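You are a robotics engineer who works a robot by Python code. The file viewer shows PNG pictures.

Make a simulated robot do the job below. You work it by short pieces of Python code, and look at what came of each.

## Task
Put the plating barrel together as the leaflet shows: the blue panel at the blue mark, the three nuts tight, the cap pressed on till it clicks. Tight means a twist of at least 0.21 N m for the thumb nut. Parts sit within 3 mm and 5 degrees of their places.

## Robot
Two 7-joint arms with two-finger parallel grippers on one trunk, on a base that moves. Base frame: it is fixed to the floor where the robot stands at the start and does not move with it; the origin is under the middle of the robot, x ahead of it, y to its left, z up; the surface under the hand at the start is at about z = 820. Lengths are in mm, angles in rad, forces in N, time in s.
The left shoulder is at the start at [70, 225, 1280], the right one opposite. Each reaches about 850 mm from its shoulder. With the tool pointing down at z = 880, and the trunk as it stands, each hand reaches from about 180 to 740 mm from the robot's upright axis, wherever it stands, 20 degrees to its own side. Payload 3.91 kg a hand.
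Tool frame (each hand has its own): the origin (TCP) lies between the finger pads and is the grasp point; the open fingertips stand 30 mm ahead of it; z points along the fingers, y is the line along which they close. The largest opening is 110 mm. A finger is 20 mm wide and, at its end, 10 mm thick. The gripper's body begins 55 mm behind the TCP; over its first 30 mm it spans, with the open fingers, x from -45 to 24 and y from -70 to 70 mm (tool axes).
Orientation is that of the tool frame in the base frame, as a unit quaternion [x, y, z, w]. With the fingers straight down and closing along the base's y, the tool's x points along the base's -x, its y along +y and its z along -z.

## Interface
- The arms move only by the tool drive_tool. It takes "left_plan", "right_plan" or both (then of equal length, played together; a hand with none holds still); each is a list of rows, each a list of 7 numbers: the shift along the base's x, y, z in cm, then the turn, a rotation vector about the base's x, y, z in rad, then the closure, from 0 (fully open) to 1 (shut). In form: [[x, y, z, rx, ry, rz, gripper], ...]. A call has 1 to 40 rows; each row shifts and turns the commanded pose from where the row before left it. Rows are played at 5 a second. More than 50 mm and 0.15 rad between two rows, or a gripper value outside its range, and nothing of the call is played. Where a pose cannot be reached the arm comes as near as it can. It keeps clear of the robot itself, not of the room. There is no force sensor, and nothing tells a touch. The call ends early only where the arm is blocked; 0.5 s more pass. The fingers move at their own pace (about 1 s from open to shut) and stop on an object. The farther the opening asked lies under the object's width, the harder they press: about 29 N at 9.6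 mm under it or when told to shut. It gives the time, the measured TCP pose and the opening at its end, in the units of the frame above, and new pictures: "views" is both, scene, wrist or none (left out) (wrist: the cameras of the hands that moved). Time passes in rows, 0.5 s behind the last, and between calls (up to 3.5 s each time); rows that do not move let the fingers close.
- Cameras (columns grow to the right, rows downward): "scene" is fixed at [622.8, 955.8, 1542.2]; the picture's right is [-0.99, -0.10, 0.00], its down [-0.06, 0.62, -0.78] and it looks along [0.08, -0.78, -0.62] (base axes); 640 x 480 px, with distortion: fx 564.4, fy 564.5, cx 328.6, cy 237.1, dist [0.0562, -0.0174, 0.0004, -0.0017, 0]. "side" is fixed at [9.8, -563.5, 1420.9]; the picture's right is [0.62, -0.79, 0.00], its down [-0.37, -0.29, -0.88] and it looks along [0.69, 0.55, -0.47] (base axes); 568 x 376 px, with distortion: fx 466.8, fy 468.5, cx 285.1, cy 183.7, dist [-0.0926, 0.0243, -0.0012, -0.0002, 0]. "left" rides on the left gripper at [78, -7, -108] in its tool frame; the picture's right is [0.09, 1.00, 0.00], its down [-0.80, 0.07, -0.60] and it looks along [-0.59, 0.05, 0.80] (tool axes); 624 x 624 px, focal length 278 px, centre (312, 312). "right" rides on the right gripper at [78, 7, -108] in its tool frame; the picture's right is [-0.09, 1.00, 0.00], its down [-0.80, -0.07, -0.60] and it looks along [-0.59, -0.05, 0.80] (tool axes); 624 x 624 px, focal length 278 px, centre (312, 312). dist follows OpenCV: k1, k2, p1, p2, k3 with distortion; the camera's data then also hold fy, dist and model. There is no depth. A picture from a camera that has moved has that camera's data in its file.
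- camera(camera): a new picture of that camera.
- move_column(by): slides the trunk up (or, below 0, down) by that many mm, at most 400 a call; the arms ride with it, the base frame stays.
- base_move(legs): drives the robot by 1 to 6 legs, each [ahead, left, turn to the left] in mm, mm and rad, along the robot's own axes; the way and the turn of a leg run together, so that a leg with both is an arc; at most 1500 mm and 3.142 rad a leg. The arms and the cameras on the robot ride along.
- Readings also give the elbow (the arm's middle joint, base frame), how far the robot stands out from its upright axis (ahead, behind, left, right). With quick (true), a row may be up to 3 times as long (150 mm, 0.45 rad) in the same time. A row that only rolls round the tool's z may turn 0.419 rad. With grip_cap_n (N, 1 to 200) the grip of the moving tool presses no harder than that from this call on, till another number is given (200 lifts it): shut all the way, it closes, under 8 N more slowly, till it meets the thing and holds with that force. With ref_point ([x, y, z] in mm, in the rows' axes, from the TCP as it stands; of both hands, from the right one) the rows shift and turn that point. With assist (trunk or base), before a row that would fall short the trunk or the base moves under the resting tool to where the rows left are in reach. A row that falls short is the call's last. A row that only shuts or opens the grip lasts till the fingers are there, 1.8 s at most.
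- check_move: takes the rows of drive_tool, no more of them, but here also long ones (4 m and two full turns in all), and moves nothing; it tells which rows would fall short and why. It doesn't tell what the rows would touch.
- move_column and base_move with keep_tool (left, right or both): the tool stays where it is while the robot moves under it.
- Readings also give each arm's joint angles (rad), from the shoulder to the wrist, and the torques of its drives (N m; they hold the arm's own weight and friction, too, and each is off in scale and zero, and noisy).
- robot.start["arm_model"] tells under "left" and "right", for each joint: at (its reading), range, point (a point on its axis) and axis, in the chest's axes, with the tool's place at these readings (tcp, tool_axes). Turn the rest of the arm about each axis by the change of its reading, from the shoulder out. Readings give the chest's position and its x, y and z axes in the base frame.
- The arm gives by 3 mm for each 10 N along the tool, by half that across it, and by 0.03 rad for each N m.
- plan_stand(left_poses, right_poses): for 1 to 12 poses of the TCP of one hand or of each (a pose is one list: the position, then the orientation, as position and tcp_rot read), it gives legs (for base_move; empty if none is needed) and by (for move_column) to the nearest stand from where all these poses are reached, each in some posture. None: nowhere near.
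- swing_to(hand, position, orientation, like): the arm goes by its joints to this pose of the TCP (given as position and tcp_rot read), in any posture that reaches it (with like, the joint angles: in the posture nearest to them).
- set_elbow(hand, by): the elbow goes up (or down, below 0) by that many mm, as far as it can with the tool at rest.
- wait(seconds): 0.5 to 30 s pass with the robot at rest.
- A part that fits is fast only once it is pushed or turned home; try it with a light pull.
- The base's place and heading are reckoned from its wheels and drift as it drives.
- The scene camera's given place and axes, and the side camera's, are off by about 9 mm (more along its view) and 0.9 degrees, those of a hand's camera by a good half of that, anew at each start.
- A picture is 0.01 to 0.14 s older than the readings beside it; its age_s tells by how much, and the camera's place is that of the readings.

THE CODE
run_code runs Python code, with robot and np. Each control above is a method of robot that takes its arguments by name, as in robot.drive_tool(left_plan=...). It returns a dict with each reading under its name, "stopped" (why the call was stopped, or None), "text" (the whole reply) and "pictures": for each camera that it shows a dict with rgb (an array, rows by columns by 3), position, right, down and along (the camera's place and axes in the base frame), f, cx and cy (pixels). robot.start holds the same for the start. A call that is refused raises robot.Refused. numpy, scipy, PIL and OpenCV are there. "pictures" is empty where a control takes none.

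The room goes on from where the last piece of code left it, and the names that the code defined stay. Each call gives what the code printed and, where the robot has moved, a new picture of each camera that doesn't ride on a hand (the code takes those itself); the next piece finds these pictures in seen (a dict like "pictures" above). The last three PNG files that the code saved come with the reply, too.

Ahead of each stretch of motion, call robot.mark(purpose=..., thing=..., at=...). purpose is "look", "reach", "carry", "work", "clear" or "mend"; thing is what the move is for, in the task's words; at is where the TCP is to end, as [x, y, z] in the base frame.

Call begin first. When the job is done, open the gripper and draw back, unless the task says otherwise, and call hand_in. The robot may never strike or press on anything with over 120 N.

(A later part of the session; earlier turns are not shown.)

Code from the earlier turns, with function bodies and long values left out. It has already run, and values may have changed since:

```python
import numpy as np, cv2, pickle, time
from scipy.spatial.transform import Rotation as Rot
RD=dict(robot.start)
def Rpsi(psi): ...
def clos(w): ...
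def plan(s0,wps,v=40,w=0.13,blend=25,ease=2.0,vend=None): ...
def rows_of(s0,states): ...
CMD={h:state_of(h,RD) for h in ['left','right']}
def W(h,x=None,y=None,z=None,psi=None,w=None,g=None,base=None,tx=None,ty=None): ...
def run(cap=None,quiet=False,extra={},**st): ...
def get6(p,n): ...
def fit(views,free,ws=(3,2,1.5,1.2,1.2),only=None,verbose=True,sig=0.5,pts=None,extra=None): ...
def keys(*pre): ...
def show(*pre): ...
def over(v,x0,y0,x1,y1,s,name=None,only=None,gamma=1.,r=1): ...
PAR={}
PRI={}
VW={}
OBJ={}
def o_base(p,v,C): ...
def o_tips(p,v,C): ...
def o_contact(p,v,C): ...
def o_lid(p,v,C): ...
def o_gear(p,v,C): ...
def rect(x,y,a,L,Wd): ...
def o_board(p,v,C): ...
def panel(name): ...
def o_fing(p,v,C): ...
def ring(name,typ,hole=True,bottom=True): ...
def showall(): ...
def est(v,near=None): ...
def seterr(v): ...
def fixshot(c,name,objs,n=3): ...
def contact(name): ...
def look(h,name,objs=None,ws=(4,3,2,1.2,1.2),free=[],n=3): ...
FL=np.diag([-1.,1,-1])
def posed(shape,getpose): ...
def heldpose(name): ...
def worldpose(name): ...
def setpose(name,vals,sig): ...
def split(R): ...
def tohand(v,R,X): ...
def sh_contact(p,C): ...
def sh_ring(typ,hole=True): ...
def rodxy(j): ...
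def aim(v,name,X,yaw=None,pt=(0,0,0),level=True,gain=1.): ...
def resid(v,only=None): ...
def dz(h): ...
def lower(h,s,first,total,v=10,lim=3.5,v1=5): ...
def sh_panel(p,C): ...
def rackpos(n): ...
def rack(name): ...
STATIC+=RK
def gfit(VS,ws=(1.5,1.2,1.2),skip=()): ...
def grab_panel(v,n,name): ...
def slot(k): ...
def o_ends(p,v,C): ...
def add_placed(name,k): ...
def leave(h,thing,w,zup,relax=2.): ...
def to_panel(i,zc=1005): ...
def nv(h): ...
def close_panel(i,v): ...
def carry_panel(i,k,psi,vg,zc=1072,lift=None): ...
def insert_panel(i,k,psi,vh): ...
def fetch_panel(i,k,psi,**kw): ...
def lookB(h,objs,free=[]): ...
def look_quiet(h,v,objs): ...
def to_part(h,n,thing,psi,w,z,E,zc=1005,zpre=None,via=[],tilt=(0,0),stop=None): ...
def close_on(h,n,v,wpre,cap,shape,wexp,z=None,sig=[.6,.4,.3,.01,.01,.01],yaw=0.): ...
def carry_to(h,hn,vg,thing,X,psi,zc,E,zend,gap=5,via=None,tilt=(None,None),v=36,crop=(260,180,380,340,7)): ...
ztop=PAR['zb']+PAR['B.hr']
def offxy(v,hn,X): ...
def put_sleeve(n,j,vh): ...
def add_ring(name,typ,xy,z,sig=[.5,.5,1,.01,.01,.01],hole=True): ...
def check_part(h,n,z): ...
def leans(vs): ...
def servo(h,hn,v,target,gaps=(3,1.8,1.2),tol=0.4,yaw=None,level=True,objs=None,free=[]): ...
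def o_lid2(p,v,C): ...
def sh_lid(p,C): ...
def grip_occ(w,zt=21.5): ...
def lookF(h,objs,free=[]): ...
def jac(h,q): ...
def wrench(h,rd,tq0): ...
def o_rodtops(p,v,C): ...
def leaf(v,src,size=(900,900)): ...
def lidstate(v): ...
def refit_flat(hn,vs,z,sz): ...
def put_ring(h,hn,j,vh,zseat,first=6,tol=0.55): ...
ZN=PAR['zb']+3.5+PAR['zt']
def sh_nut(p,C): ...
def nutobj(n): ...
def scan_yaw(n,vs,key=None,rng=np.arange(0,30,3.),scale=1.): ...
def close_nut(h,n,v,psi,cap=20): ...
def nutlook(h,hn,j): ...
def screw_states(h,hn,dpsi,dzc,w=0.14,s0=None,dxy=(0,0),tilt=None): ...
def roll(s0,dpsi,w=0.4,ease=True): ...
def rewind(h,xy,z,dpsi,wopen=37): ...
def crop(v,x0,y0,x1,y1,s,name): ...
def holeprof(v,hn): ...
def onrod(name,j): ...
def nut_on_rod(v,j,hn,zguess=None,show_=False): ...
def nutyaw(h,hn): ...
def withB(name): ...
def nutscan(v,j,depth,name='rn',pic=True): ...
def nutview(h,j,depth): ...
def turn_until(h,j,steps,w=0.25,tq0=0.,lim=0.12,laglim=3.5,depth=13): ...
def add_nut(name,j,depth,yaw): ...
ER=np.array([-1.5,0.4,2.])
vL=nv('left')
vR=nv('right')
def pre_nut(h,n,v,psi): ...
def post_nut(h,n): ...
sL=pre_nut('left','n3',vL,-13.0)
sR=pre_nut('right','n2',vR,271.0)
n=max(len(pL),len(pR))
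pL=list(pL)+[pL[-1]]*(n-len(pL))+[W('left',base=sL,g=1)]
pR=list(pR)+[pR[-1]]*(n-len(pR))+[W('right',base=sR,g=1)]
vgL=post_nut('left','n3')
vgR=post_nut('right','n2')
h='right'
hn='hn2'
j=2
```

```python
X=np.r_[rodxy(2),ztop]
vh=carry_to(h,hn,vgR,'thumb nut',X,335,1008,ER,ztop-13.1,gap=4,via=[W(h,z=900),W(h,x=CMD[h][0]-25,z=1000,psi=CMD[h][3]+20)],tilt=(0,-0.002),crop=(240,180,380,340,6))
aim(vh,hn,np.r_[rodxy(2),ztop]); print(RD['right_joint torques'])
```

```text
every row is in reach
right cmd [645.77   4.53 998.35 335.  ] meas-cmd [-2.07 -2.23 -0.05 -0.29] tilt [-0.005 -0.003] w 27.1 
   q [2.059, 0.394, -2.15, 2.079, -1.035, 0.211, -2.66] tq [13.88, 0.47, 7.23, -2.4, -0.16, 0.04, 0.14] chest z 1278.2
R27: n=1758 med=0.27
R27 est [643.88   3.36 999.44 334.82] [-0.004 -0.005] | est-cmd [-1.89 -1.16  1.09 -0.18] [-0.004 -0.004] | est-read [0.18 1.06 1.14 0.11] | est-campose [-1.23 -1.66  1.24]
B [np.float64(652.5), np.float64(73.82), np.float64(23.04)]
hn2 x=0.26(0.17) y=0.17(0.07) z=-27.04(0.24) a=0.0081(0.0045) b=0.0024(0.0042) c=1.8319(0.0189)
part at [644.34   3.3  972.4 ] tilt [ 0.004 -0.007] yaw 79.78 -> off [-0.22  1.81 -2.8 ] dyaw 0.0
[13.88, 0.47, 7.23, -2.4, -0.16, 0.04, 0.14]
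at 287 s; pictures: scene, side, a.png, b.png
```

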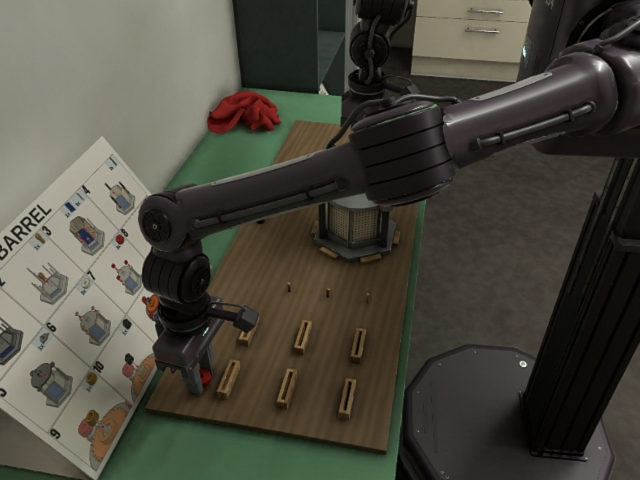

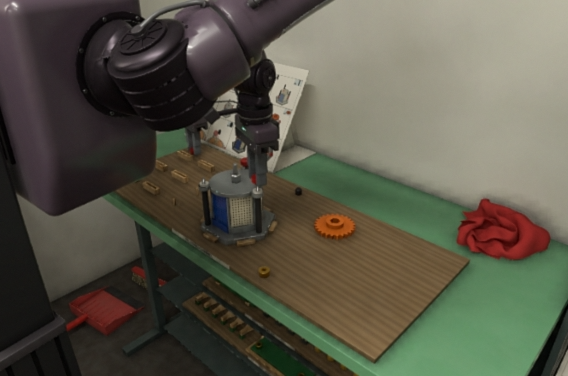

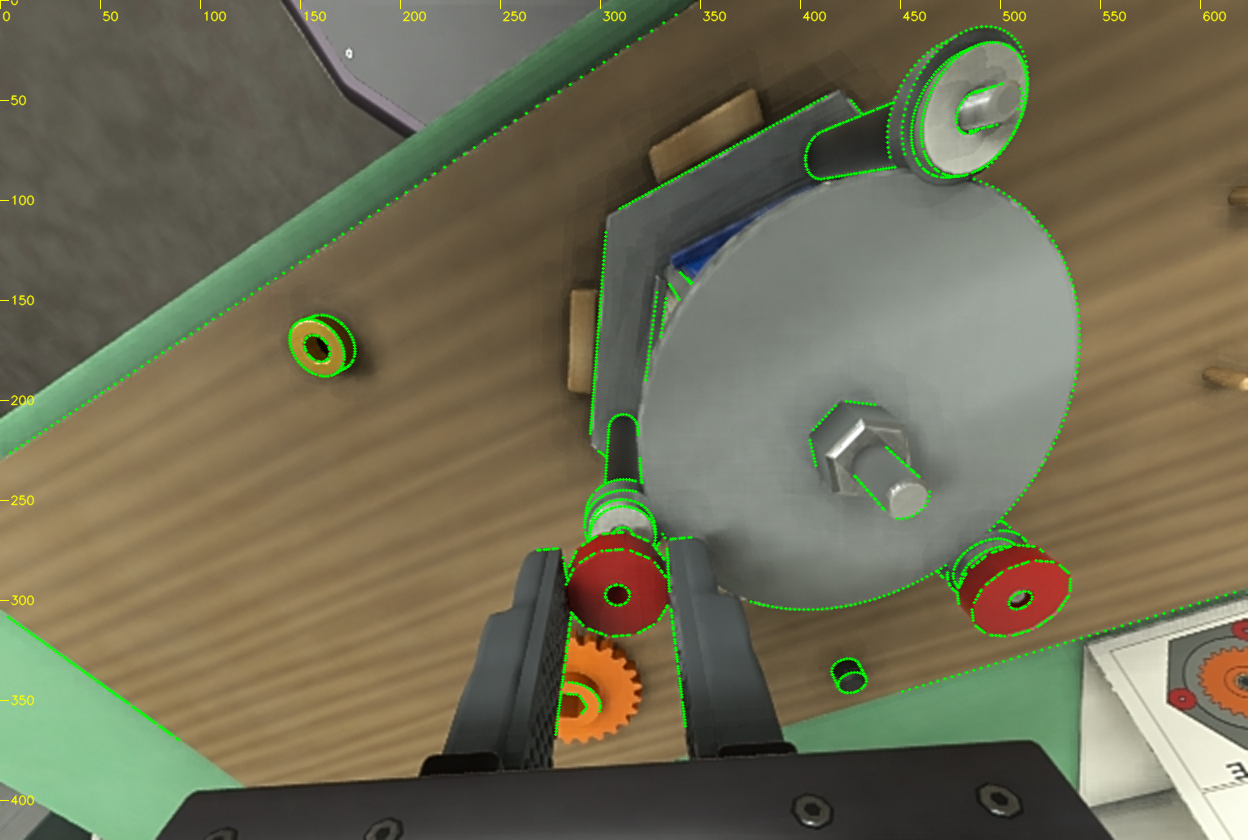

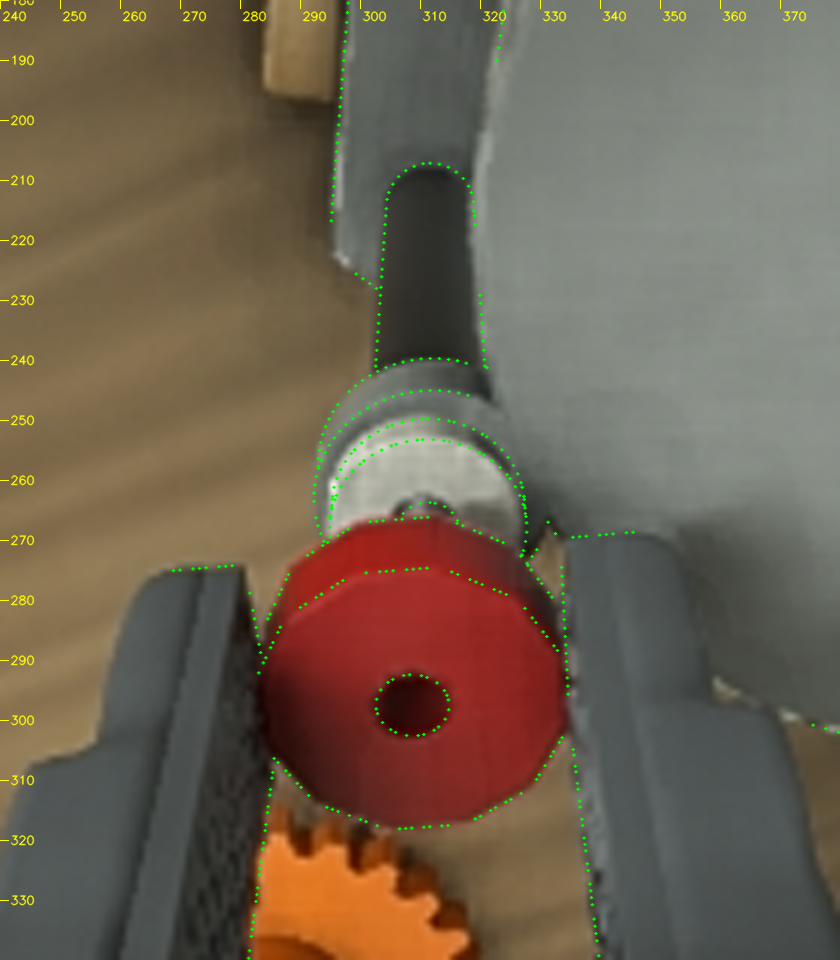

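```python
tq_free=np.array(RD['right_joint torques'])
v,s,o=servo(h,hn,vh,lambda:np.r_[rodxy(j),ztop],gaps=(2.0,1.4),tol=0.6,level=False); print(o,s,dz(h))
assert o<0.9
e=dz(h); ok=lower(h,s,5,11.2,v=5,lim=max(e,0.)+2.8)
v=lookB(h,STATIC+[hn]); print(offxy(v,hn,np.r_[rodxy(j),ztop]),wrench(h,RD,tq_free)[0]); print(nutscan(v,j,9))
```

```text
part at [644.34   3.3  972.4 ] tilt [ 0.004 -0.007] yaw 79.78 -> off [-0.22  1.81 -0.8 ] dyaw 0.0
R28: n=1729 med=0.27
R28 est [643.35   4.68 998.96 334.83] [-0.004 -0.007] | est-cmd [-2.21 -1.66  1.41 -0.17] [-0.004 -0.005] | est-read [-1.15 -0.32  1.56  0.13] | est-campose [-0.67 -1.38  1.37]
B [np.float64(652.46), np.float64(73.84), np.float64(23.08)]
part at [643.85   4.64 971.92] tilt [ 0.005 -0.008] yaw 79.79 -> off [ 0.27  0.5  -2.32] dyaw 0.0
0.569349935624049 [645.83    6.84  995.23  335.      0.     -0.002   1.   ] -0.15061466095471587
after first: dz 1.97 [12.43, 0.82, 6.41, -2.88, -0.1, -0.04, 0.14]
right cmd [645.83   6.84 984.03 335.  ] meas-cmd [-2.43 -2.04  2.27 -0.29] tilt [-0.003 -0.005] w 27.1 
   q [2.03, 0.377, -2.161, 2.066, -1.023, 0.182, -2.655] tq [11.69, 0.03, 7.18, -2.69, 0.61, -0.2, 0.02] chest z 1277.6
R29: n=1678 med=0.27
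R29 est [643.26   5.09 987.21 334.74] [-0.002 -0.009] | est-cmd [-2.57 -1.76  3.18 -0.26] [-0.002 -0.007] | est-read [-0.14  0.29  0.91  0.04] | est-campose [-0.16 -0.66  1.82]
B [np.float64(652.42), np.float64(73.73), np.float64(23.09)]
(array([ 0.291, -0.047]), np.float64(-9.430231555922546)) [-1.974 -2.717  6.915 -0.066 -0.154 -0.119]
{'depth': np.float64(9.82), 'yaw': np.float64(19.7), 'lag': np.float64(-1.7), 'off': array([ 0.7, -0.2]), 'B': array([652.47,  73.74,  23.04]), 'sc': (np.float64(0.17), np.float64(0.3))}
at 290 s; pictures: scene, side, b.png
```

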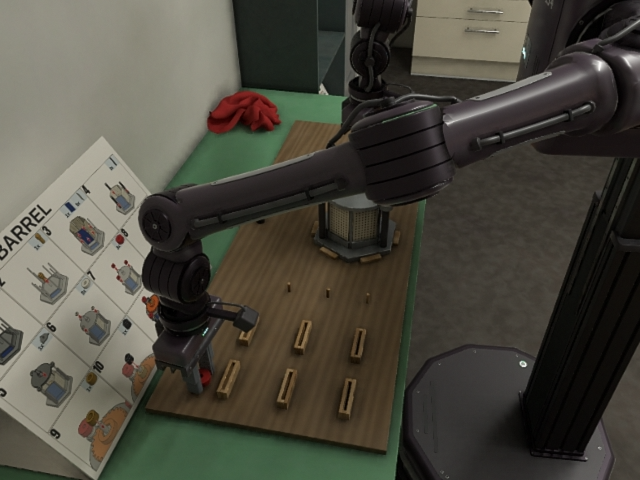

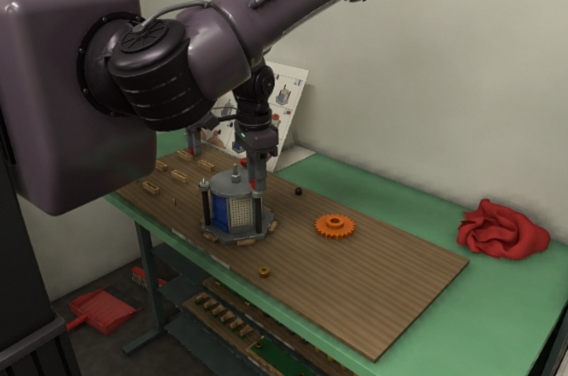

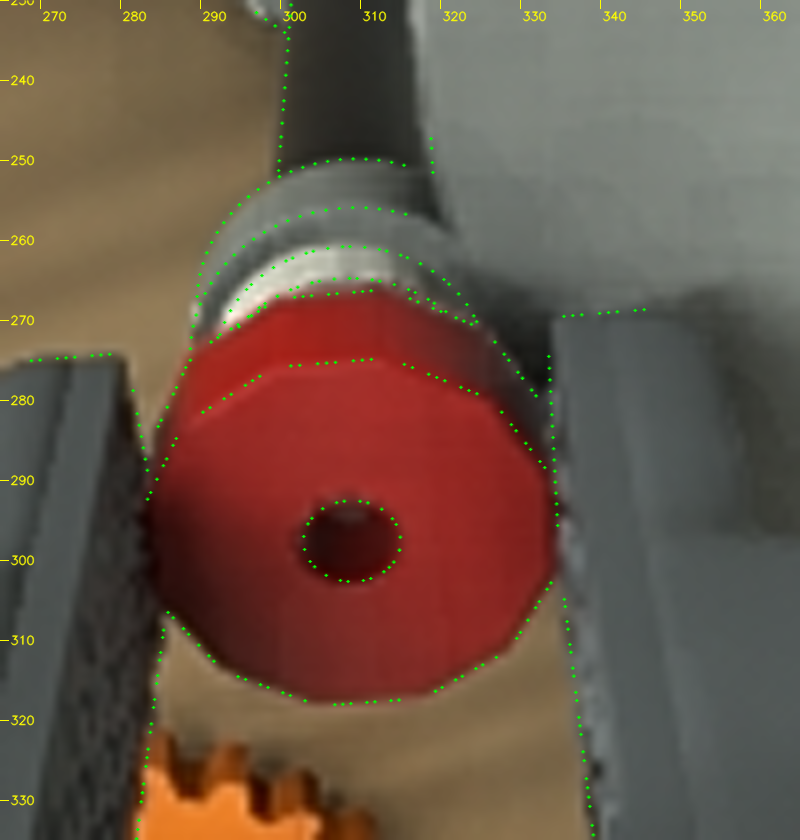

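```python
robot.mark(purpose='work',thing='thumb nut',at=[float(rodxy(j)[0]),float(rodxy(j)[1]),983.])
TURN=0
run(right=roll(CMD[h],-320,0.28)); TURN+=320
v,r=nutview(h,j,10.3); seterr(v); print(wrench(h,RD,tq_free)[0])
```

```text
right cmd [645.83   6.84 984.03  15.  ] meas-cmd [-1.53 -1.64  1.27 -0.41] tilt [-0.008 -0.001] w 27.1 
   q [1.796, 0.476, -1.909, 2.03, -1.279, 0.072, 2.847] tq [12.75, -0.62, 8.78, -1.53, 0.97, -0.06, 0.19] chest z 1277.1
R30 psi 15.0 tq7 0.19 grip 27.1 q7 2.847 {'depth': np.float64(10.96), 'yaw': np.float64(1.2), 'lag': np.float64(-0.9), 'off': array([0.8, 0.2]), 'B': array([652.38,  73.86,  23.09]), 'sc': (np.float64(0.11), np.float64(0.25))}
R30 est [643.29   4.94 986.12  15.5 ] [-0.002 -0.007] | est-cmd [-2.54 -1.9   2.09  0.5 ] [-0.002 -0.005] | est-read [-1.01 -0.26  0.82  0.91] | est-campose [-1.28 -1.27 -0.31]
[ 2.922 -3.653  1.315 -0.193  0.674  0.046]
at 294 s; pictures: scene, side, b.png
```

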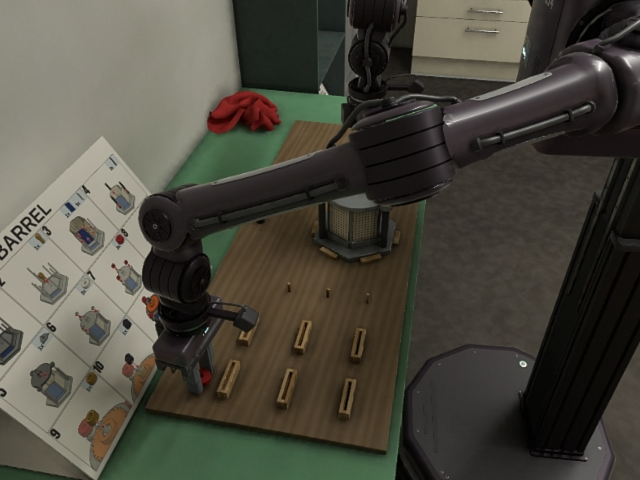

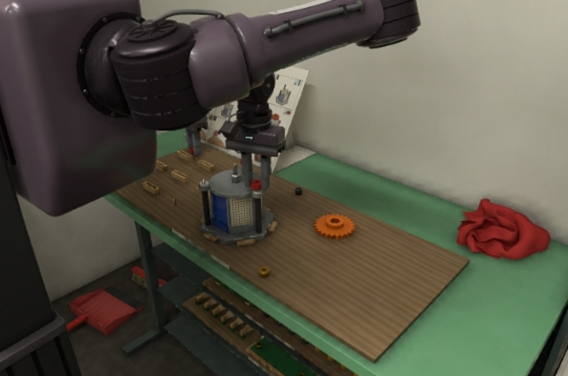

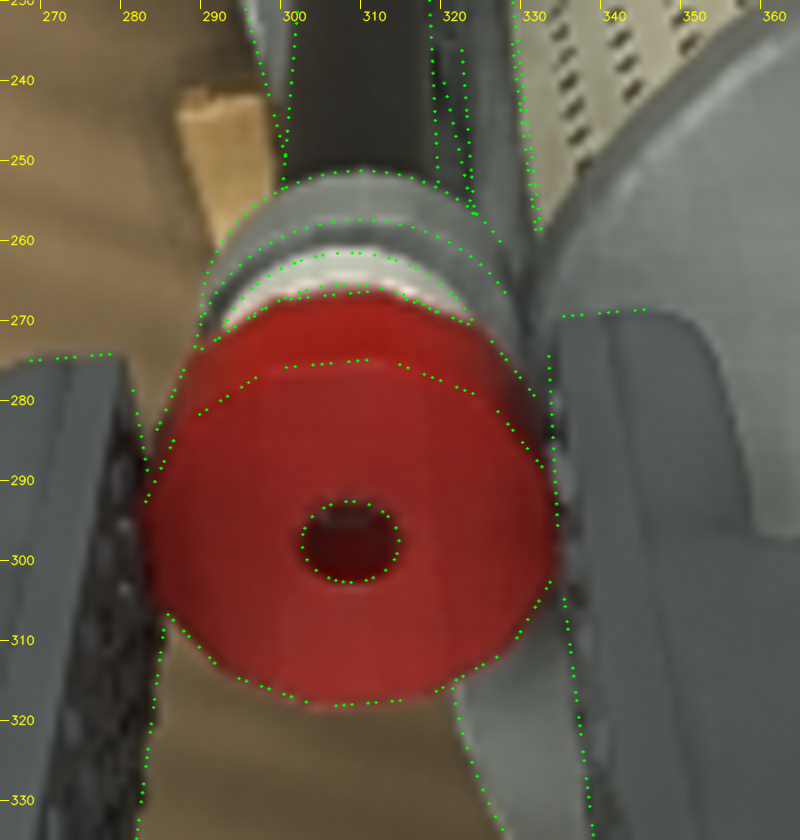

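```python
def stroke(h,xy,z,back,fwd,wopen=37,w=0.3,tilt=(0,0),cap=None):
    o=W(h,w=wopen); a=W(h,xy[0],xy[1],z,psi=CMD[h][3]+8,w=wopen,tx=tilt[0],ty=tilt[1])
    tot=np.radians(back-8); n=int(np.ceil(tot/0.4+0.5)); wts=np.ones(n); wts[-1]=0.5
    st=[o,a]+[W(h,base=a,psi=a[3]+(back-8)*f) for f in np.cumsum(wts)/wts.sum()]
    c=W(h,base=st[-1],g=1)
    return run(quiet=True,cap=cap,**{h:st+[st[-1],c]+roll(c,-fwd,w)})
xy=np.array([646.3,6.8]); lag=0
for k,z in enumerate([983.0,982.2,981.4]):
    stroke(h,xy,z,300+lag,300+lag); TURN+=300+lag
    v,r=nutview(h,j,10.9+0.85*(k+1)); seterr(v); print(TURN,wrench(h,RD,tq_free)[0])
    if abs(RD['right_joint torques'][6]-0.13)>0.14 or abs(r['lag'])>9: print('look'); break
    lag=float(np.clip(r['lag']+1.2,-6,6)) if abs(r['lag']+1.2)>2 else 0
```

```text
R31 psi 15.0 tq7 0.17 grip 25.3 q7 2.841 {'depth': np.float64(11.74), 'yaw': np.float64(7.5), 'lag': np.float64(5.4), 'off': array([1.1, 0.3]), 'B': array([652.34,  73.82,  23.21]), 'sc': (np.float64(0.13), np.float64(0.21))}
R31 est [643.01   4.76 984.19  15.47] [-0.003 -0.   ] | est-cmd [-3.29 -2.04  1.19  0.47] [-0.003 -0.   ] | est-read [-0.69 -0.24  0.59  0.88] | est-campose [0.42 0.34 2.03]
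620 [-1.201 -3.472 -2.358  0.101  0.7    0.028]
R32 psi 15.0 tq7 0.16 grip 25.9 q7 2.843 {'depth': np.float64(12.68), 'yaw': np.float64(28.6), 'lag': np.float64(-3.7), 'off': array([0.3, 0.1]), 'B': array([652.4 ,  73.93,  23.29]), 'sc': (np.float64(0.11), np.float64(0.23))}
R32 est [643.99   5.06 982.91  15.67] [-0.003 -0.002] | est-cmd [-2.31 -1.74  0.71  0.67] [-0.003 -0.002] | est-read [-0.71 -0.04  1.51  0.96] | est-campose [-0.54 -0.67  1.54]
926.0 [ 1.442 -2.514 -3.213  0.106  0.473  0.02 ]
R33 psi 15.0 tq7 0.15 grip 27.3 q7 2.847 {'depth': np.float64(13.39), 'yaw': np.float64(27.8), 'lag': np.float64(-3.2), 'off': array([1. , 0.3]), 'B': array([652.42,  73.9 ,  23.41]), 'sc': (np.float64(0.14), np.float64(0.29))}
R33 est [643.53   4.87 982.31  14.42] [-0.002 -0.003] | est-cmd [-2.77 -1.93  0.91 -0.58] [-0.002 -0.003] | est-read [-0.77 -0.23  1.41  0.05] | est-campose [ 0.02 -0.86  0.95]
1223.5 [ 2.5   -5.193 -5.909  0.723  0.432  0.015]
at 323 s; pictures: scene, side, b.png
```

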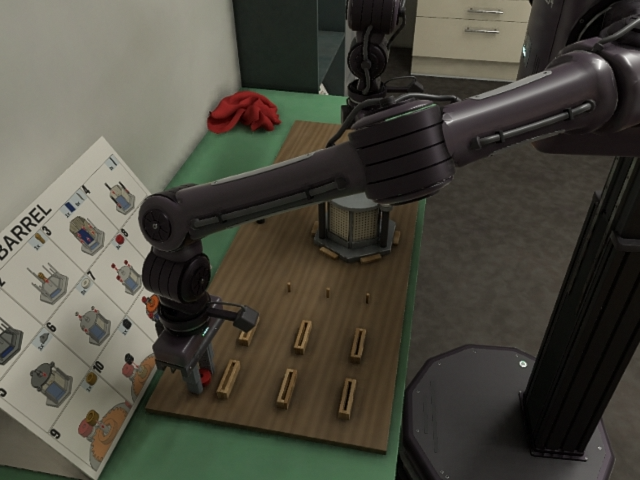

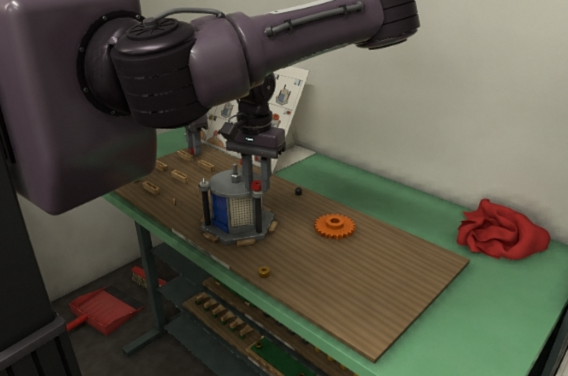

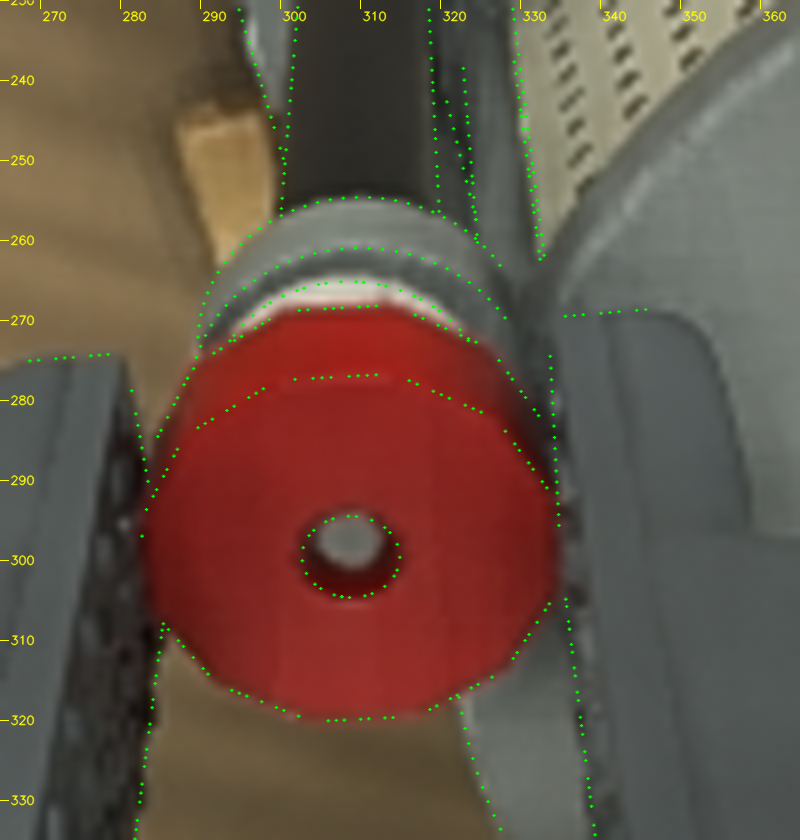

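```python
stroke(h,(646.6,6.9),980.4,328,195,cap=200); TURN+=195
v,r=nutview(h,j,13.6); tq0=0.14
def tighten(h,j,tq0,sign,v,r,goal=0.37,maxn=10,depth=13.6):
    global TURN
    for i in range(maxn):
        t=sign*(RD[h+'_joint torques'][6]-tq0)
        if t>=goal: print('TIGHT',round(t,2)); return v,r,True
        d=25 if t<0.09 else (15 if t<0.22 else 8)
        run(quiet=True,**{h:roll(CMD[h],-d,0.15,ease=False)}); TURN+=d
        v,r=nutview(h,j,depth); print('   turn',TURN,'twist',round(sign*(RD[h+'_joint torques'][6]-tq0),2))
        if r['lag']>9 or r['lag']<-11: print('slipping'); return v,r,False
    return v,r,False
v,r,ok=tighten(h,j,tq0,+1,v,r,maxn=7)
```

```text
R34 psi 148.0 tq7 0.2 grip 25.7 q7 0.525 {'depth': np.float64(13.38), 'yaw': np.float64(11.4), 'lag': np.float64(-4.1), 'off': array([ 0.2, -0.1]), 'B': array([652.71,  73.68,  23.38]), 'sc': (np.float64(0.24), np.float64(0.3))}
R35 psi 123.0 tq7 0.28 grip 25.7 q7 0.962 {'depth': np.float64(13.29), 'yaw': np.float64(15.5), 'lag': np.float64(-4.3), 'off': array([ 0. , -0.1]), 'B': array([652.81,  74.1 ,  23.32]), 'sc': (np.float64(0.14), np.float64(0.22))}
   turn 1443.5 twist 0.14
R36 psi 108.0 tq7 0.49 grip 25.7 q7 1.229 {'depth': np.float64(13.44), 'yaw': np.float64(0.8), 'lag': np.float64(-4.0), 'off': array([-0.1,  0. ]), 'B': array([652.8 ,  74.07,  23.37]), 'sc': (np.float64(0.17), np.float64(0.24))}
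   turn 1458.5 twist 0.35
R37 psi 100.0 tq7 0.53 grip 25.8 q7 1.354 {'depth': np.float64(13.51), 'yaw': np.float64(23.8), 'lag': np.float64(-3.9), 'off': array([0. , 0.1]), 'B': array([652.71,  73.91,  23.32]), 'sc': (np.float64(0.19), np.float64(0.28))}
   turn 1466.5 twist 0.39
TIGHT 0.39
at 333 s; pictures: scene, side, b.png
```

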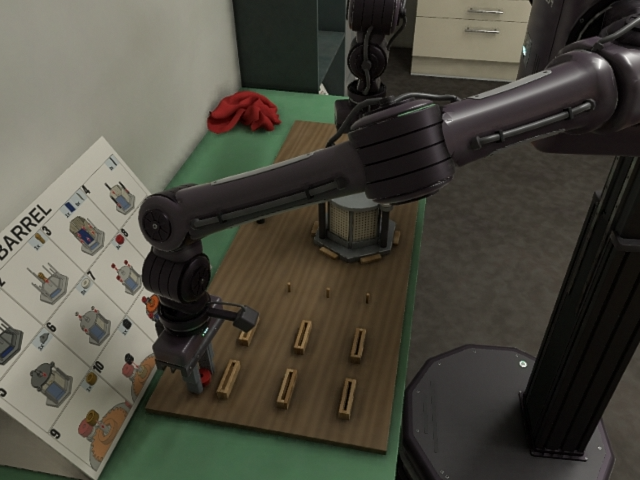

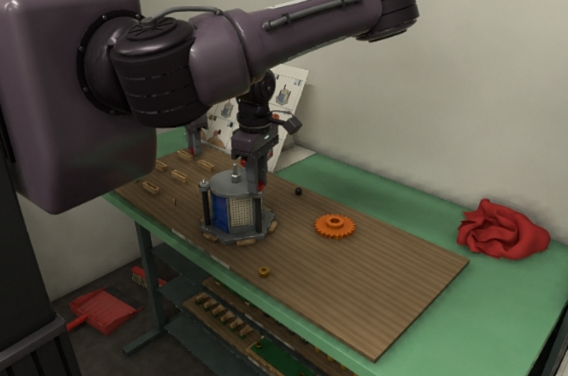

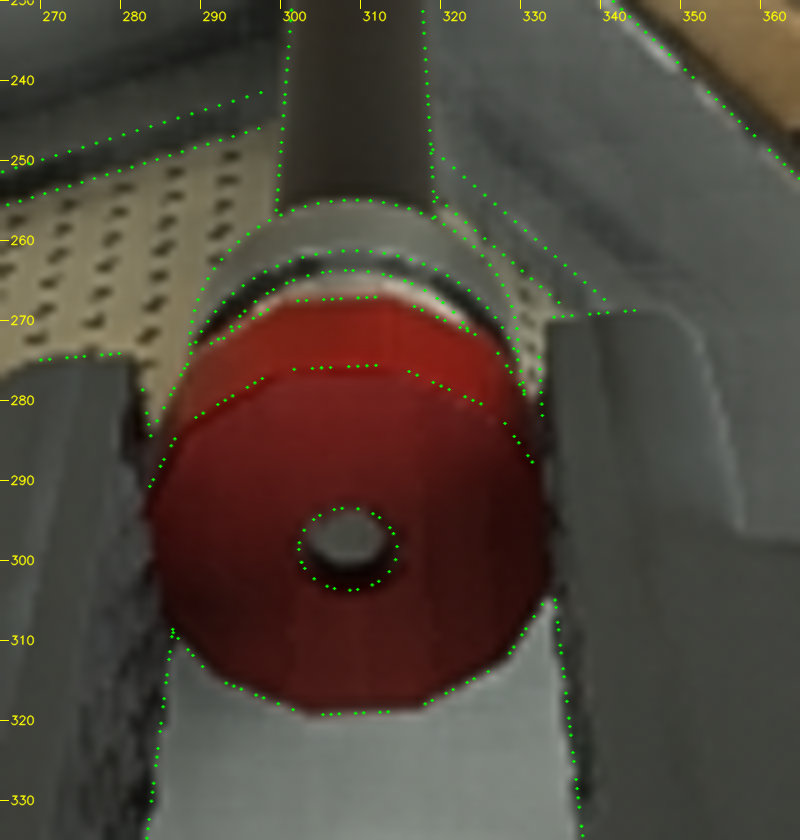

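```python
add_nut('N2',2,13.3,23.8)
print('N0 yaw now',nutscan('R27',0,13.1,name='rn',pic=False) if False else '')
robot.mark(purpose='clear',thing='thumb nut',at=[644.,5.,1006.])
o=W('right',w=44); up=W('right',base=o,z=1004,w=50)
run(quiet=True,cap=20,right=[o]+list(plan(o,[up],v=30,ease=1)))
h='left'; hn='hn3'; j=1
X=np.r_[rodxy(1),ztop]; psi=-33; EL=np.array([-1.5,-2,4.3])
x,y=X[:2]-EL[:2]-(Rpsi(psi)@FL@get6(PAR,hn)[:3])[:2]; zh=X[2]+4-PAR[hn+'.z']-EL[2]
b=W(h,x,y,1008,psi,tx=0,ty=0)
stL=list(plan(CMD[h],[W(h,z=915),W(h,base=b,x=x+95,y=y+120,z=1010,psi=psi+6),b,W(h,base=b,z=zh)],v=38,blend=[30,60,10],ease=4))
ER=np.array([-1.2,-0.3,1.5]); ZG0=PAR['zb']+20+3+PAR['zt']
c=W('right',PAR['G.x']-ER[0],PAR['G.y']-ER[1],ZG0+35,100,w=60,tx=0,ty=0)
stR=list(plan(CMD['right'],[W('right',x=CMD['right'][0]+45,y=CMD['right'][1]-45,z=1004,w=54),c,W('right',base=c,z=ZG0-ER[2])],v=30,blend=[30,22],ease=3))
n=max(len(stL),len(stR)); stR+=[stR[-1]]*(n-len(stR)); stL=[CMD[h].copy()]*(n-len(stL))+stL
for a,b_ in list(zip(stL,stR))[::2]: print(a[:4].round(0),b_[:4].round(0))
r=robot.check_move(left_plan=rows_of(CMD['left'],stL),right_plan=rows_of(CMD['right'],stR)); print(r['text'])
e=stL[-1].copy(); e[2]=978; print(robot.check_move(left_plan=rows_of(CMD['left'],stL+[e]+roll(e,-312,0.4,ease=False)))['text'])
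assert 'every row' in r['text']
robot.mark(purpose='carry',thing='thumb nut',at=[float(X[0]),float(X[1]),987.])
run(left=stL,right=stR)
vh=lookB(h,STATIC+[hn],keys(hn)); show(hn); aim(vh,hn,np.r_[rodxy(j),ztop]); over(vh,0,0,624,420,2,'a.png'); over(vh,250,180,390,340,6,'b.png')
vG=nv('right'); look('right',vG,free=keys('G')); show('G'); over(vG,170,130,450,400,4,'c.png')
```

```text
N0 yaw now 
[860. 451. 869. -13.] [ 650.    4. 1004.  100.]
[858. 448. 906. -13.] [ 677.  -24. 1003.  100.]
[820. 400. 938. -16.] [715. -59. 980. 100.]
[776. 343. 963. -20.] [749. -89. 945. 100.]
[732. 287. 988. -24.] [ 772. -109.  904.  100.]
[ 687.  229. 1006.  -27.] [ 772. -109.  885.  100.]
[ 640.  170. 1009.  -30.] [ 772. -109.  885.  100.]
[ 605.  126. 1008.  -33.] [ 772. -109.  885.  100.]
[599. 117. 997. -33.] [ 772. -109.  885.  100.]
every row is in reach
every row is in reach
left cmd [598.7  117.43 996.68 -33.  ] meas-cmd [-2.1  -4.23  2.12  0.01] tilt [0.004 0.005] w 26.0 
   q [1.861, 0.332, -1.901, 2.121, -1.232, 0.115, 2.758] tq [15.2, 1.48, 4.51, -1.19, -0.13, 0.12, 0.04] chest z 1280.0
right cmd [ 772.09 -108.96  885.14  100.  ] meas-cmd [-0.99  0.06  0.16 -0.34] tilt [0.001 0.002] w 59.8 
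   q [1.689, 0.529, -2.201, 1.51, -1.004, 0.133, 0.819] tq [16.5, -0.81, 7.53, -2.42, -0.33, 0.09, 0.17] chest z 1280.0
L90: n=1242 med=0.21
L90 est [ 596.79  114.03 1000.29  -33.1 ] [-0.001  0.002] | est-cmd [-1.91 -3.4   3.61 -0.1 ] [-0.001  0.002] | est-read [ 0.19  0.83  1.49 -0.1 ] | est-campose [-0.63 -0.11 -1.03]
B [np.float64(652.54), np.float64(74.1), np.float64(23.24)]
hn3 x=0.25(0.17) y=-0.01(0.08) z=-27.58(0.24) a=-0.0017(0.0048) b=0.0022(0.0045) c=0.2473(0.0217)
part at [596.94 113.85 972.71] tilt [-0.002  0.005] yaw -18.93 -> off [ 0.15  1.68 -3.1 ] dyaw 0.0
R38: n=387 med=0.15
R38 est [ 771.34 -108.74  886.58   99.78] [0.001 0.002] | est-cmd [-0.75  0.22  1.43 -0.22] [0.001 0.002] | est-read [0.24 0.16 1.28 0.12] | est-campose [ 0.06 -0.66  0.94]
G x=770.90(0.29) y=-108.87(0.54) yaw=-5.87(0.79)
at 339 s; pictures: scene, side, a.png, b.png, c.png
```

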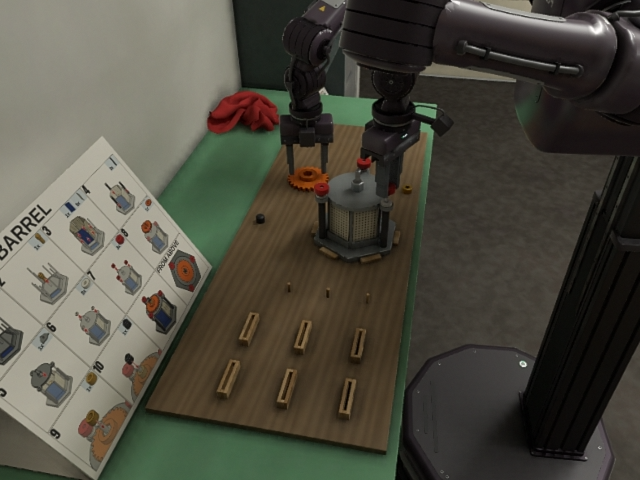

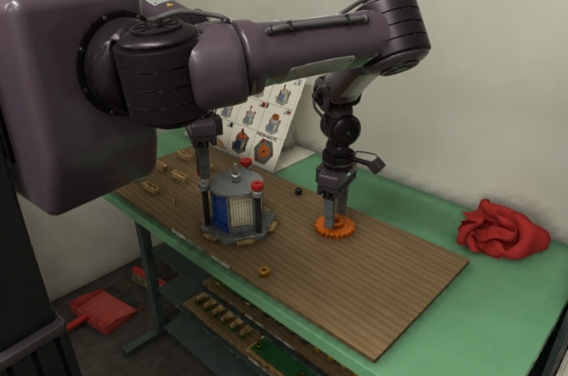

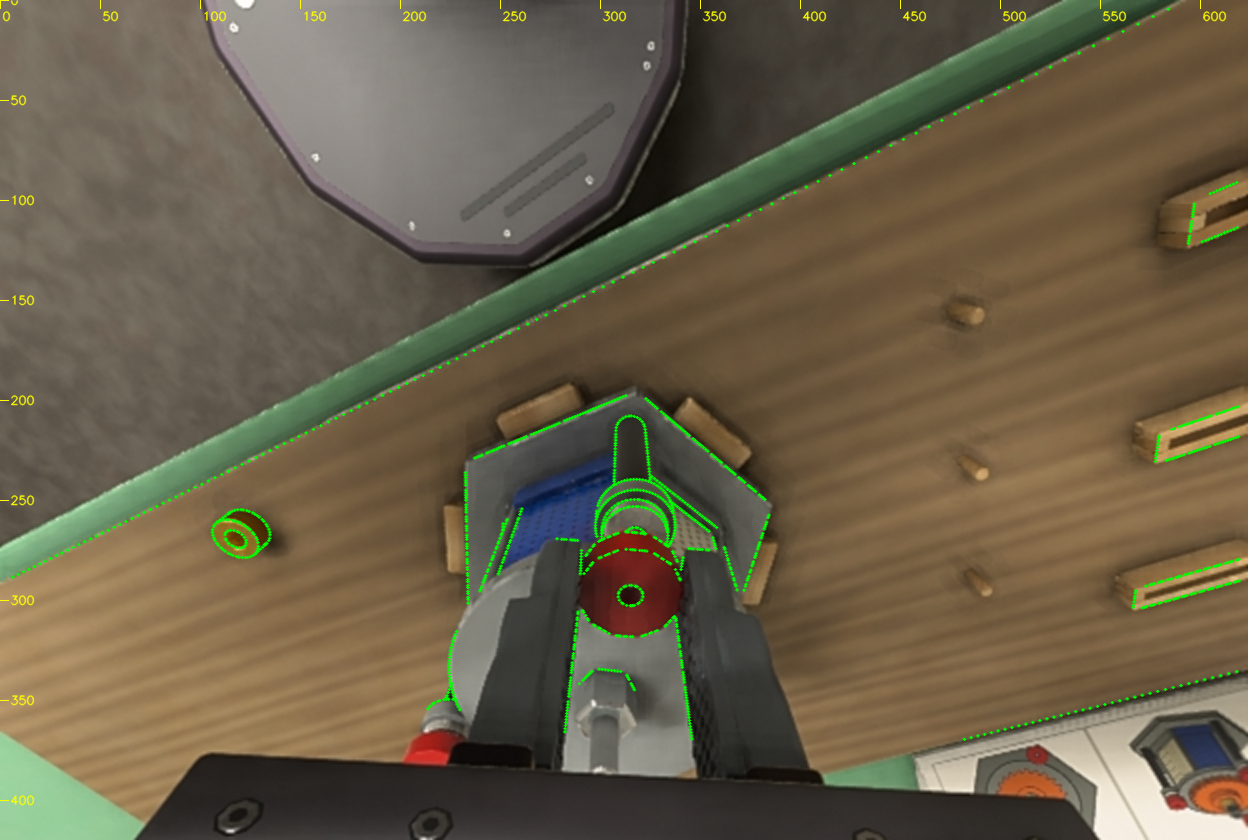

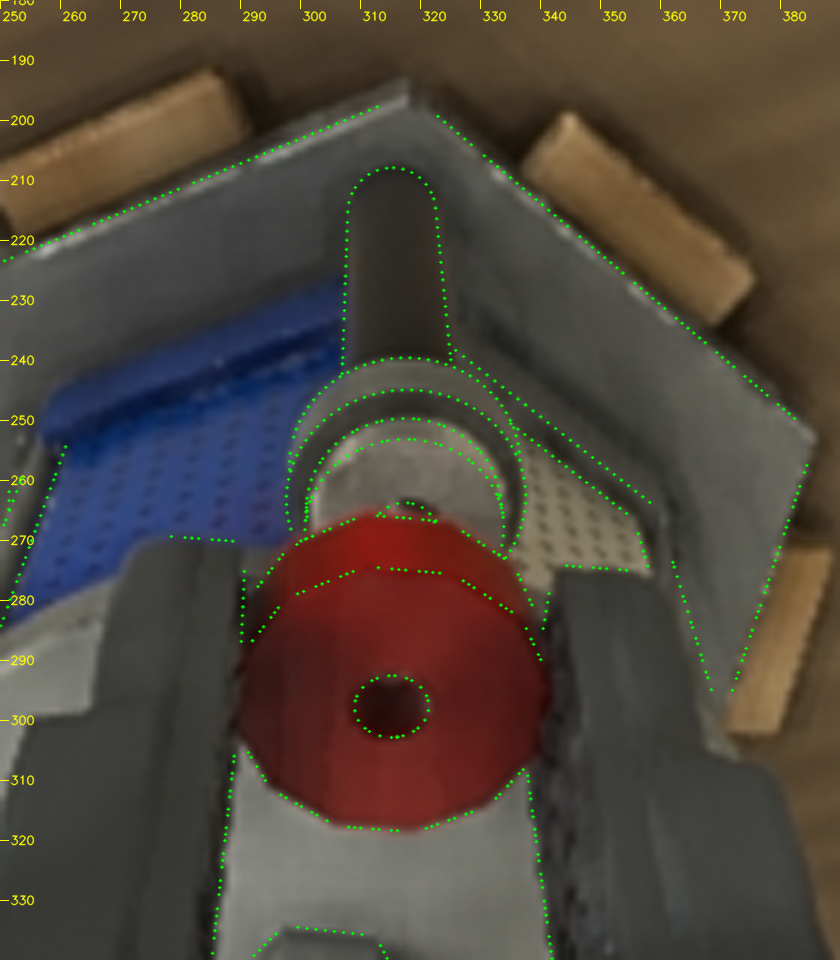

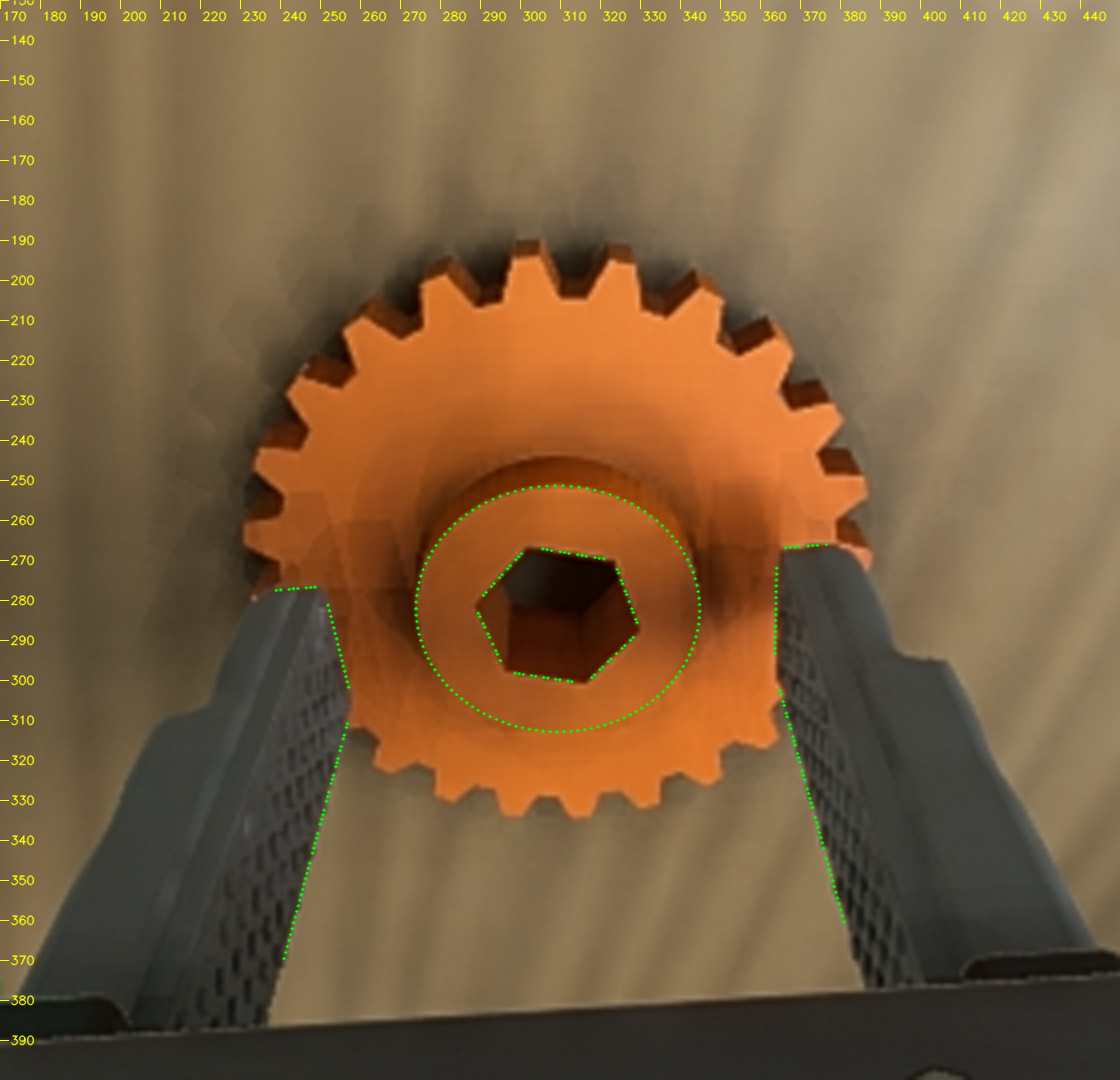

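```python
tq_free=np.array(RD['left_joint torques'])
v,s,o=servo(h,hn,vh,lambda:np.r_[rodxy(j),ztop],gaps=(2.0,1.4),tol=0.6,level=False); print(o,s,dz(h))
assert o<0.9
e=dz(h); ok=lower(h,s,5,11.2,v=5,lim=max(e,0.)+2.8)
v=lookB(h,STATIC+[hn]); print(offxy(v,hn,np.r_[rodxy(j),ztop]),wrench(h,RD,tq_free)[0]); print(nutscan(v,j,9))
```

```text
part at [596.94 113.85 972.71] tilt [-0.002  0.005] yaw -18.93 -> off [ 0.15  1.68 -1.1 ] dyaw 0.0
L91: n=1225 med=0.22
L91 est [597.54 117.37 998.99 -33.09] [-0.003  0.002] | est-cmd [-1.32 -1.74  3.41 -0.09] [-0.003  0.002] | est-read [-0.46  1.07  1.39 -0.1 ] | est-campose [-1.91  0.76 -0.91]
B [np.float64(652.61), np.float64(74.16), np.float64(23.12)]
part at [597.68 117.16 971.4 ] tilt [-0.003  0.005] yaw -18.93 -> off [-0.44 -1.47 -0.4 ] dyaw 0.0
L92: n=1226 med=0.23
L92 est [598.24 116.86 998.26 -33.11] [-0.003  0.002] | est-cmd [-0.18 -0.78  3.08 -0.11] [-0.003  0.002] | est-read [ 0.04  0.76  0.36 -0.12] | est-campose [-0.58  1.69 -0.49]
B [np.float64(652.63), np.float64(74.25), np.float64(23.14)]
part at [598.38 116.65 970.67] tilt [-0.003  0.005] yaw -18.94 -> off [-1.13 -0.88 -1.07] dyaw 0.0
1.4352146907933925 [597.287 116.761 994.109 -33.      0.      0.      1.   ] 2.7214732830560706
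Traceback (most recent call last):
  File "code113", line 3, in <module>
    assert o<0.9
           ^^^^^
AssertionError
at 341 s; pictures: scene, side
```

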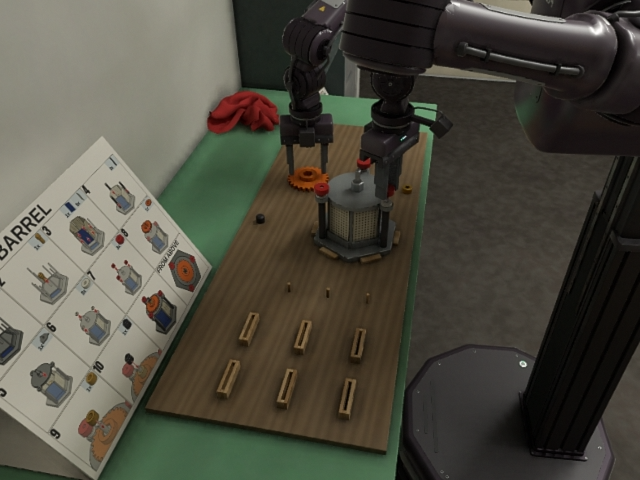

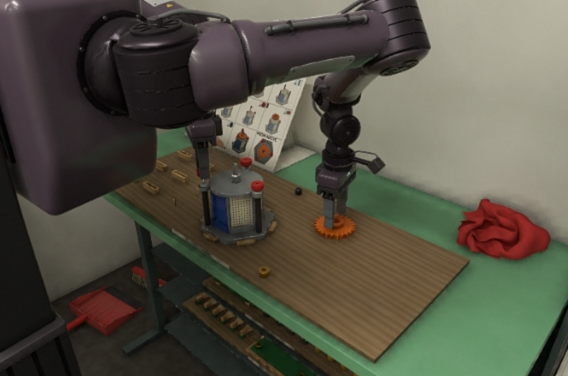

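```python
v='L92'
v,s,o=servo(h,hn,v,lambda:np.r_[rodxy(j),ztop],gaps=(1.1,),tol=0.6,level=False); print(o,s,dz(h))
assert o<0.9
e=dz(h); ok=lower(h,s,5,11.2,v=5,lim=max(e,0.)+2.8)
v=lookB(h,STATIC+[hn]); print(offxy(v,hn,np.r_[rodxy(j),ztop]),wrench(h,RD,tq_free)[0]); print(nutscan(v,j,9))
```

```text
part at [598.38 116.65 970.67] tilt [-0.003  0.005] yaw -18.94 -> off [-1.13 -0.88  0.  ] dyaw 0.0
L93: n=1248 med=0.21
L93 est [597.77 115.99 998.68 -33.11] [-0.003  0.002] | est-cmd [ 0.48 -0.77  3.5  -0.11] [-0.003  0.002] | est-read [ 0.37  0.39  1.38 -0.11] | est-campose [-0.64  1.24 -0.58]
B [np.float64(652.67), np.float64(74.27), np.float64(23.16)]
part at [597.92 115.77 971.1 ] tilt [-0.003  0.005] yaw -18.94 -> off [-0.64  0.   -1.5 ] dyaw 0.0
0.6374019202201477 [596.65  116.763 993.682 -33.      0.      0.      1.   ] 2.121473283056048
after first: dz 5.42 [12.73, 0.28, 3.27, -0.88, 0.16, 0.11, -0.02]
NOT ENTERED
L94: n=1199 med=0.20
L94 est [596.17 114.82 995.86 -33.11] [-0.002 -0.001] | est-cmd [-0.48 -1.94  7.18 -0.11] [-0.002 -0.001] | est-read [ 0.07  0.52  1.76 -0.01] | est-campose [-1.6   1.02 -0.14]
B [np.float64(652.57), np.float64(74.15), np.float64(23.15)]
(array([0.788, 1.039]), np.float64(-1.3274853355597998)) [ 0.356  3.074  8.044 -0.525  0.068  0.056]
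{'depth': np.float64(10.78), 'yaw': np.float64(29.0), 'lag': np.float64(-14.5), 'off': array([1. , 0.9]), 'B': array([652.54,  74.09,  23.16]), 'sc': (np.float64(0.49), np.float64(0.63))}
at 342 s; pictures: scene, side, b.png
```

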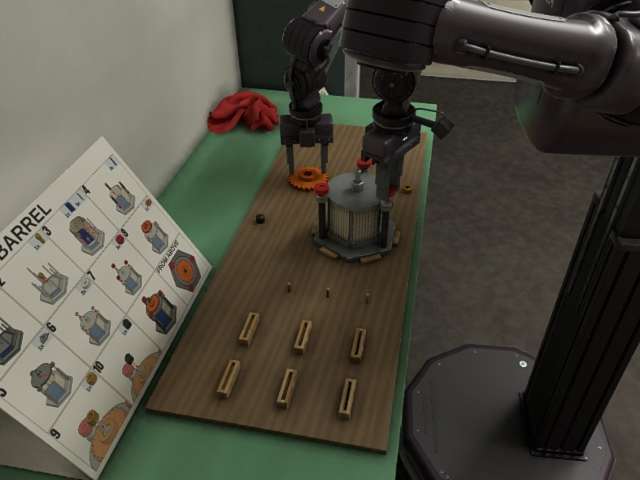

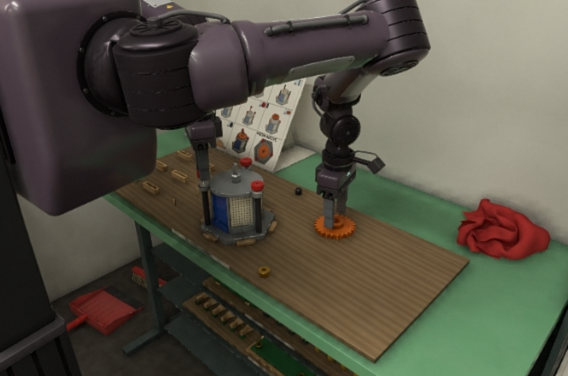

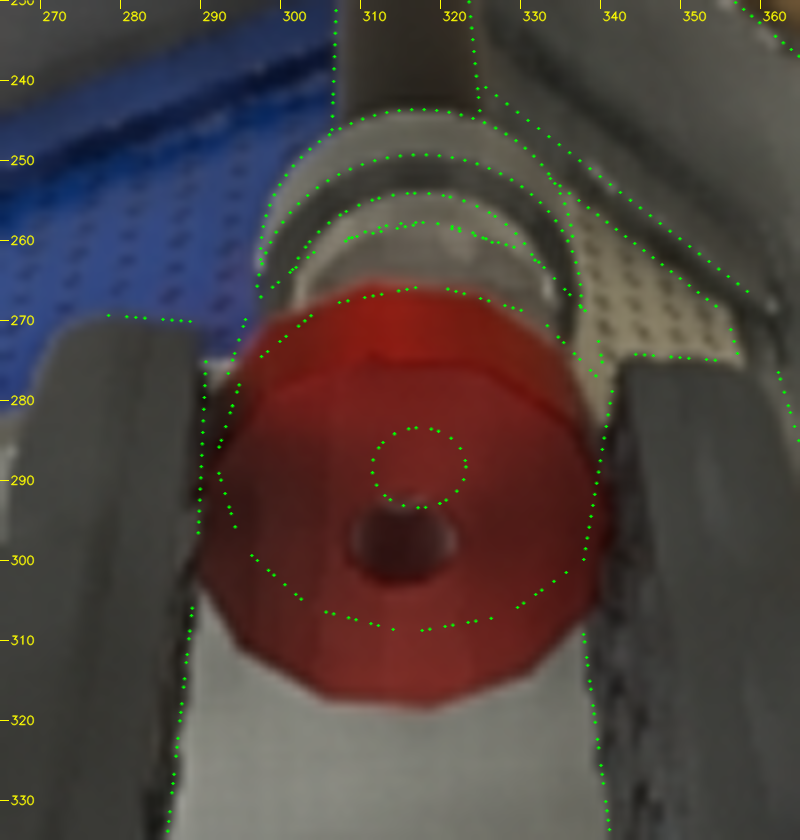

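```python
robot.mark(purpose='mend',thing='thumb nut',at=[float(rodxy(j)[0]),float(rodxy(j)[1]),992.])
s0=CMD[h].copy(); a=W(h,s0[0]+0.35,s0[1]+0.45,s0[2]+2.4); b=W(h,s0[0]+0.7,s0[1]+0.9,s0[2]+2.6); c=W(h,base=b,z=s0[2]+1); d=W(h,base=b,z=s0[2]-0.5)
run(quiet=True,left=[a,b,b,c,d]); print(dz(h),wrench(h,RD,tq_free)[0])
v=lookB(h,STATIC+[hn],keys(hn)); show(hn); print(offxy(v,hn,np.r_[rodxy(j),ztop])); over(v,250,180,390,340,6,'b.png')
```

```text
0.8180700915677335 [ 0.065 -0.135  0.67   0.072  0.065  0.03 ]
L95: n=1160 med=0.21
L95 est [597.   116.44 991.52 -33.11] [-0.002  0.002] | est-cmd [-0.35 -1.22  3.33 -0.11] [-0.002  0.002] | est-read [ 0.5  -0.06  2.52 -0.  ] | est-campose [-0.77  1.02  0.08]
B [np.float64(652.53), np.float64(74.14), np.float64(23.11)]
hn3 x=0.25(0.17) y=0.01(0.08) z=-27.59(0.24) a=-0.0023(0.0048) b=0.0020(0.0045) c=0.2361(0.0219)
(array([ 0.008, -0.558]), np.float64(-5.675929495542846))
at 343 s; pictures: scene, side, b.png
```

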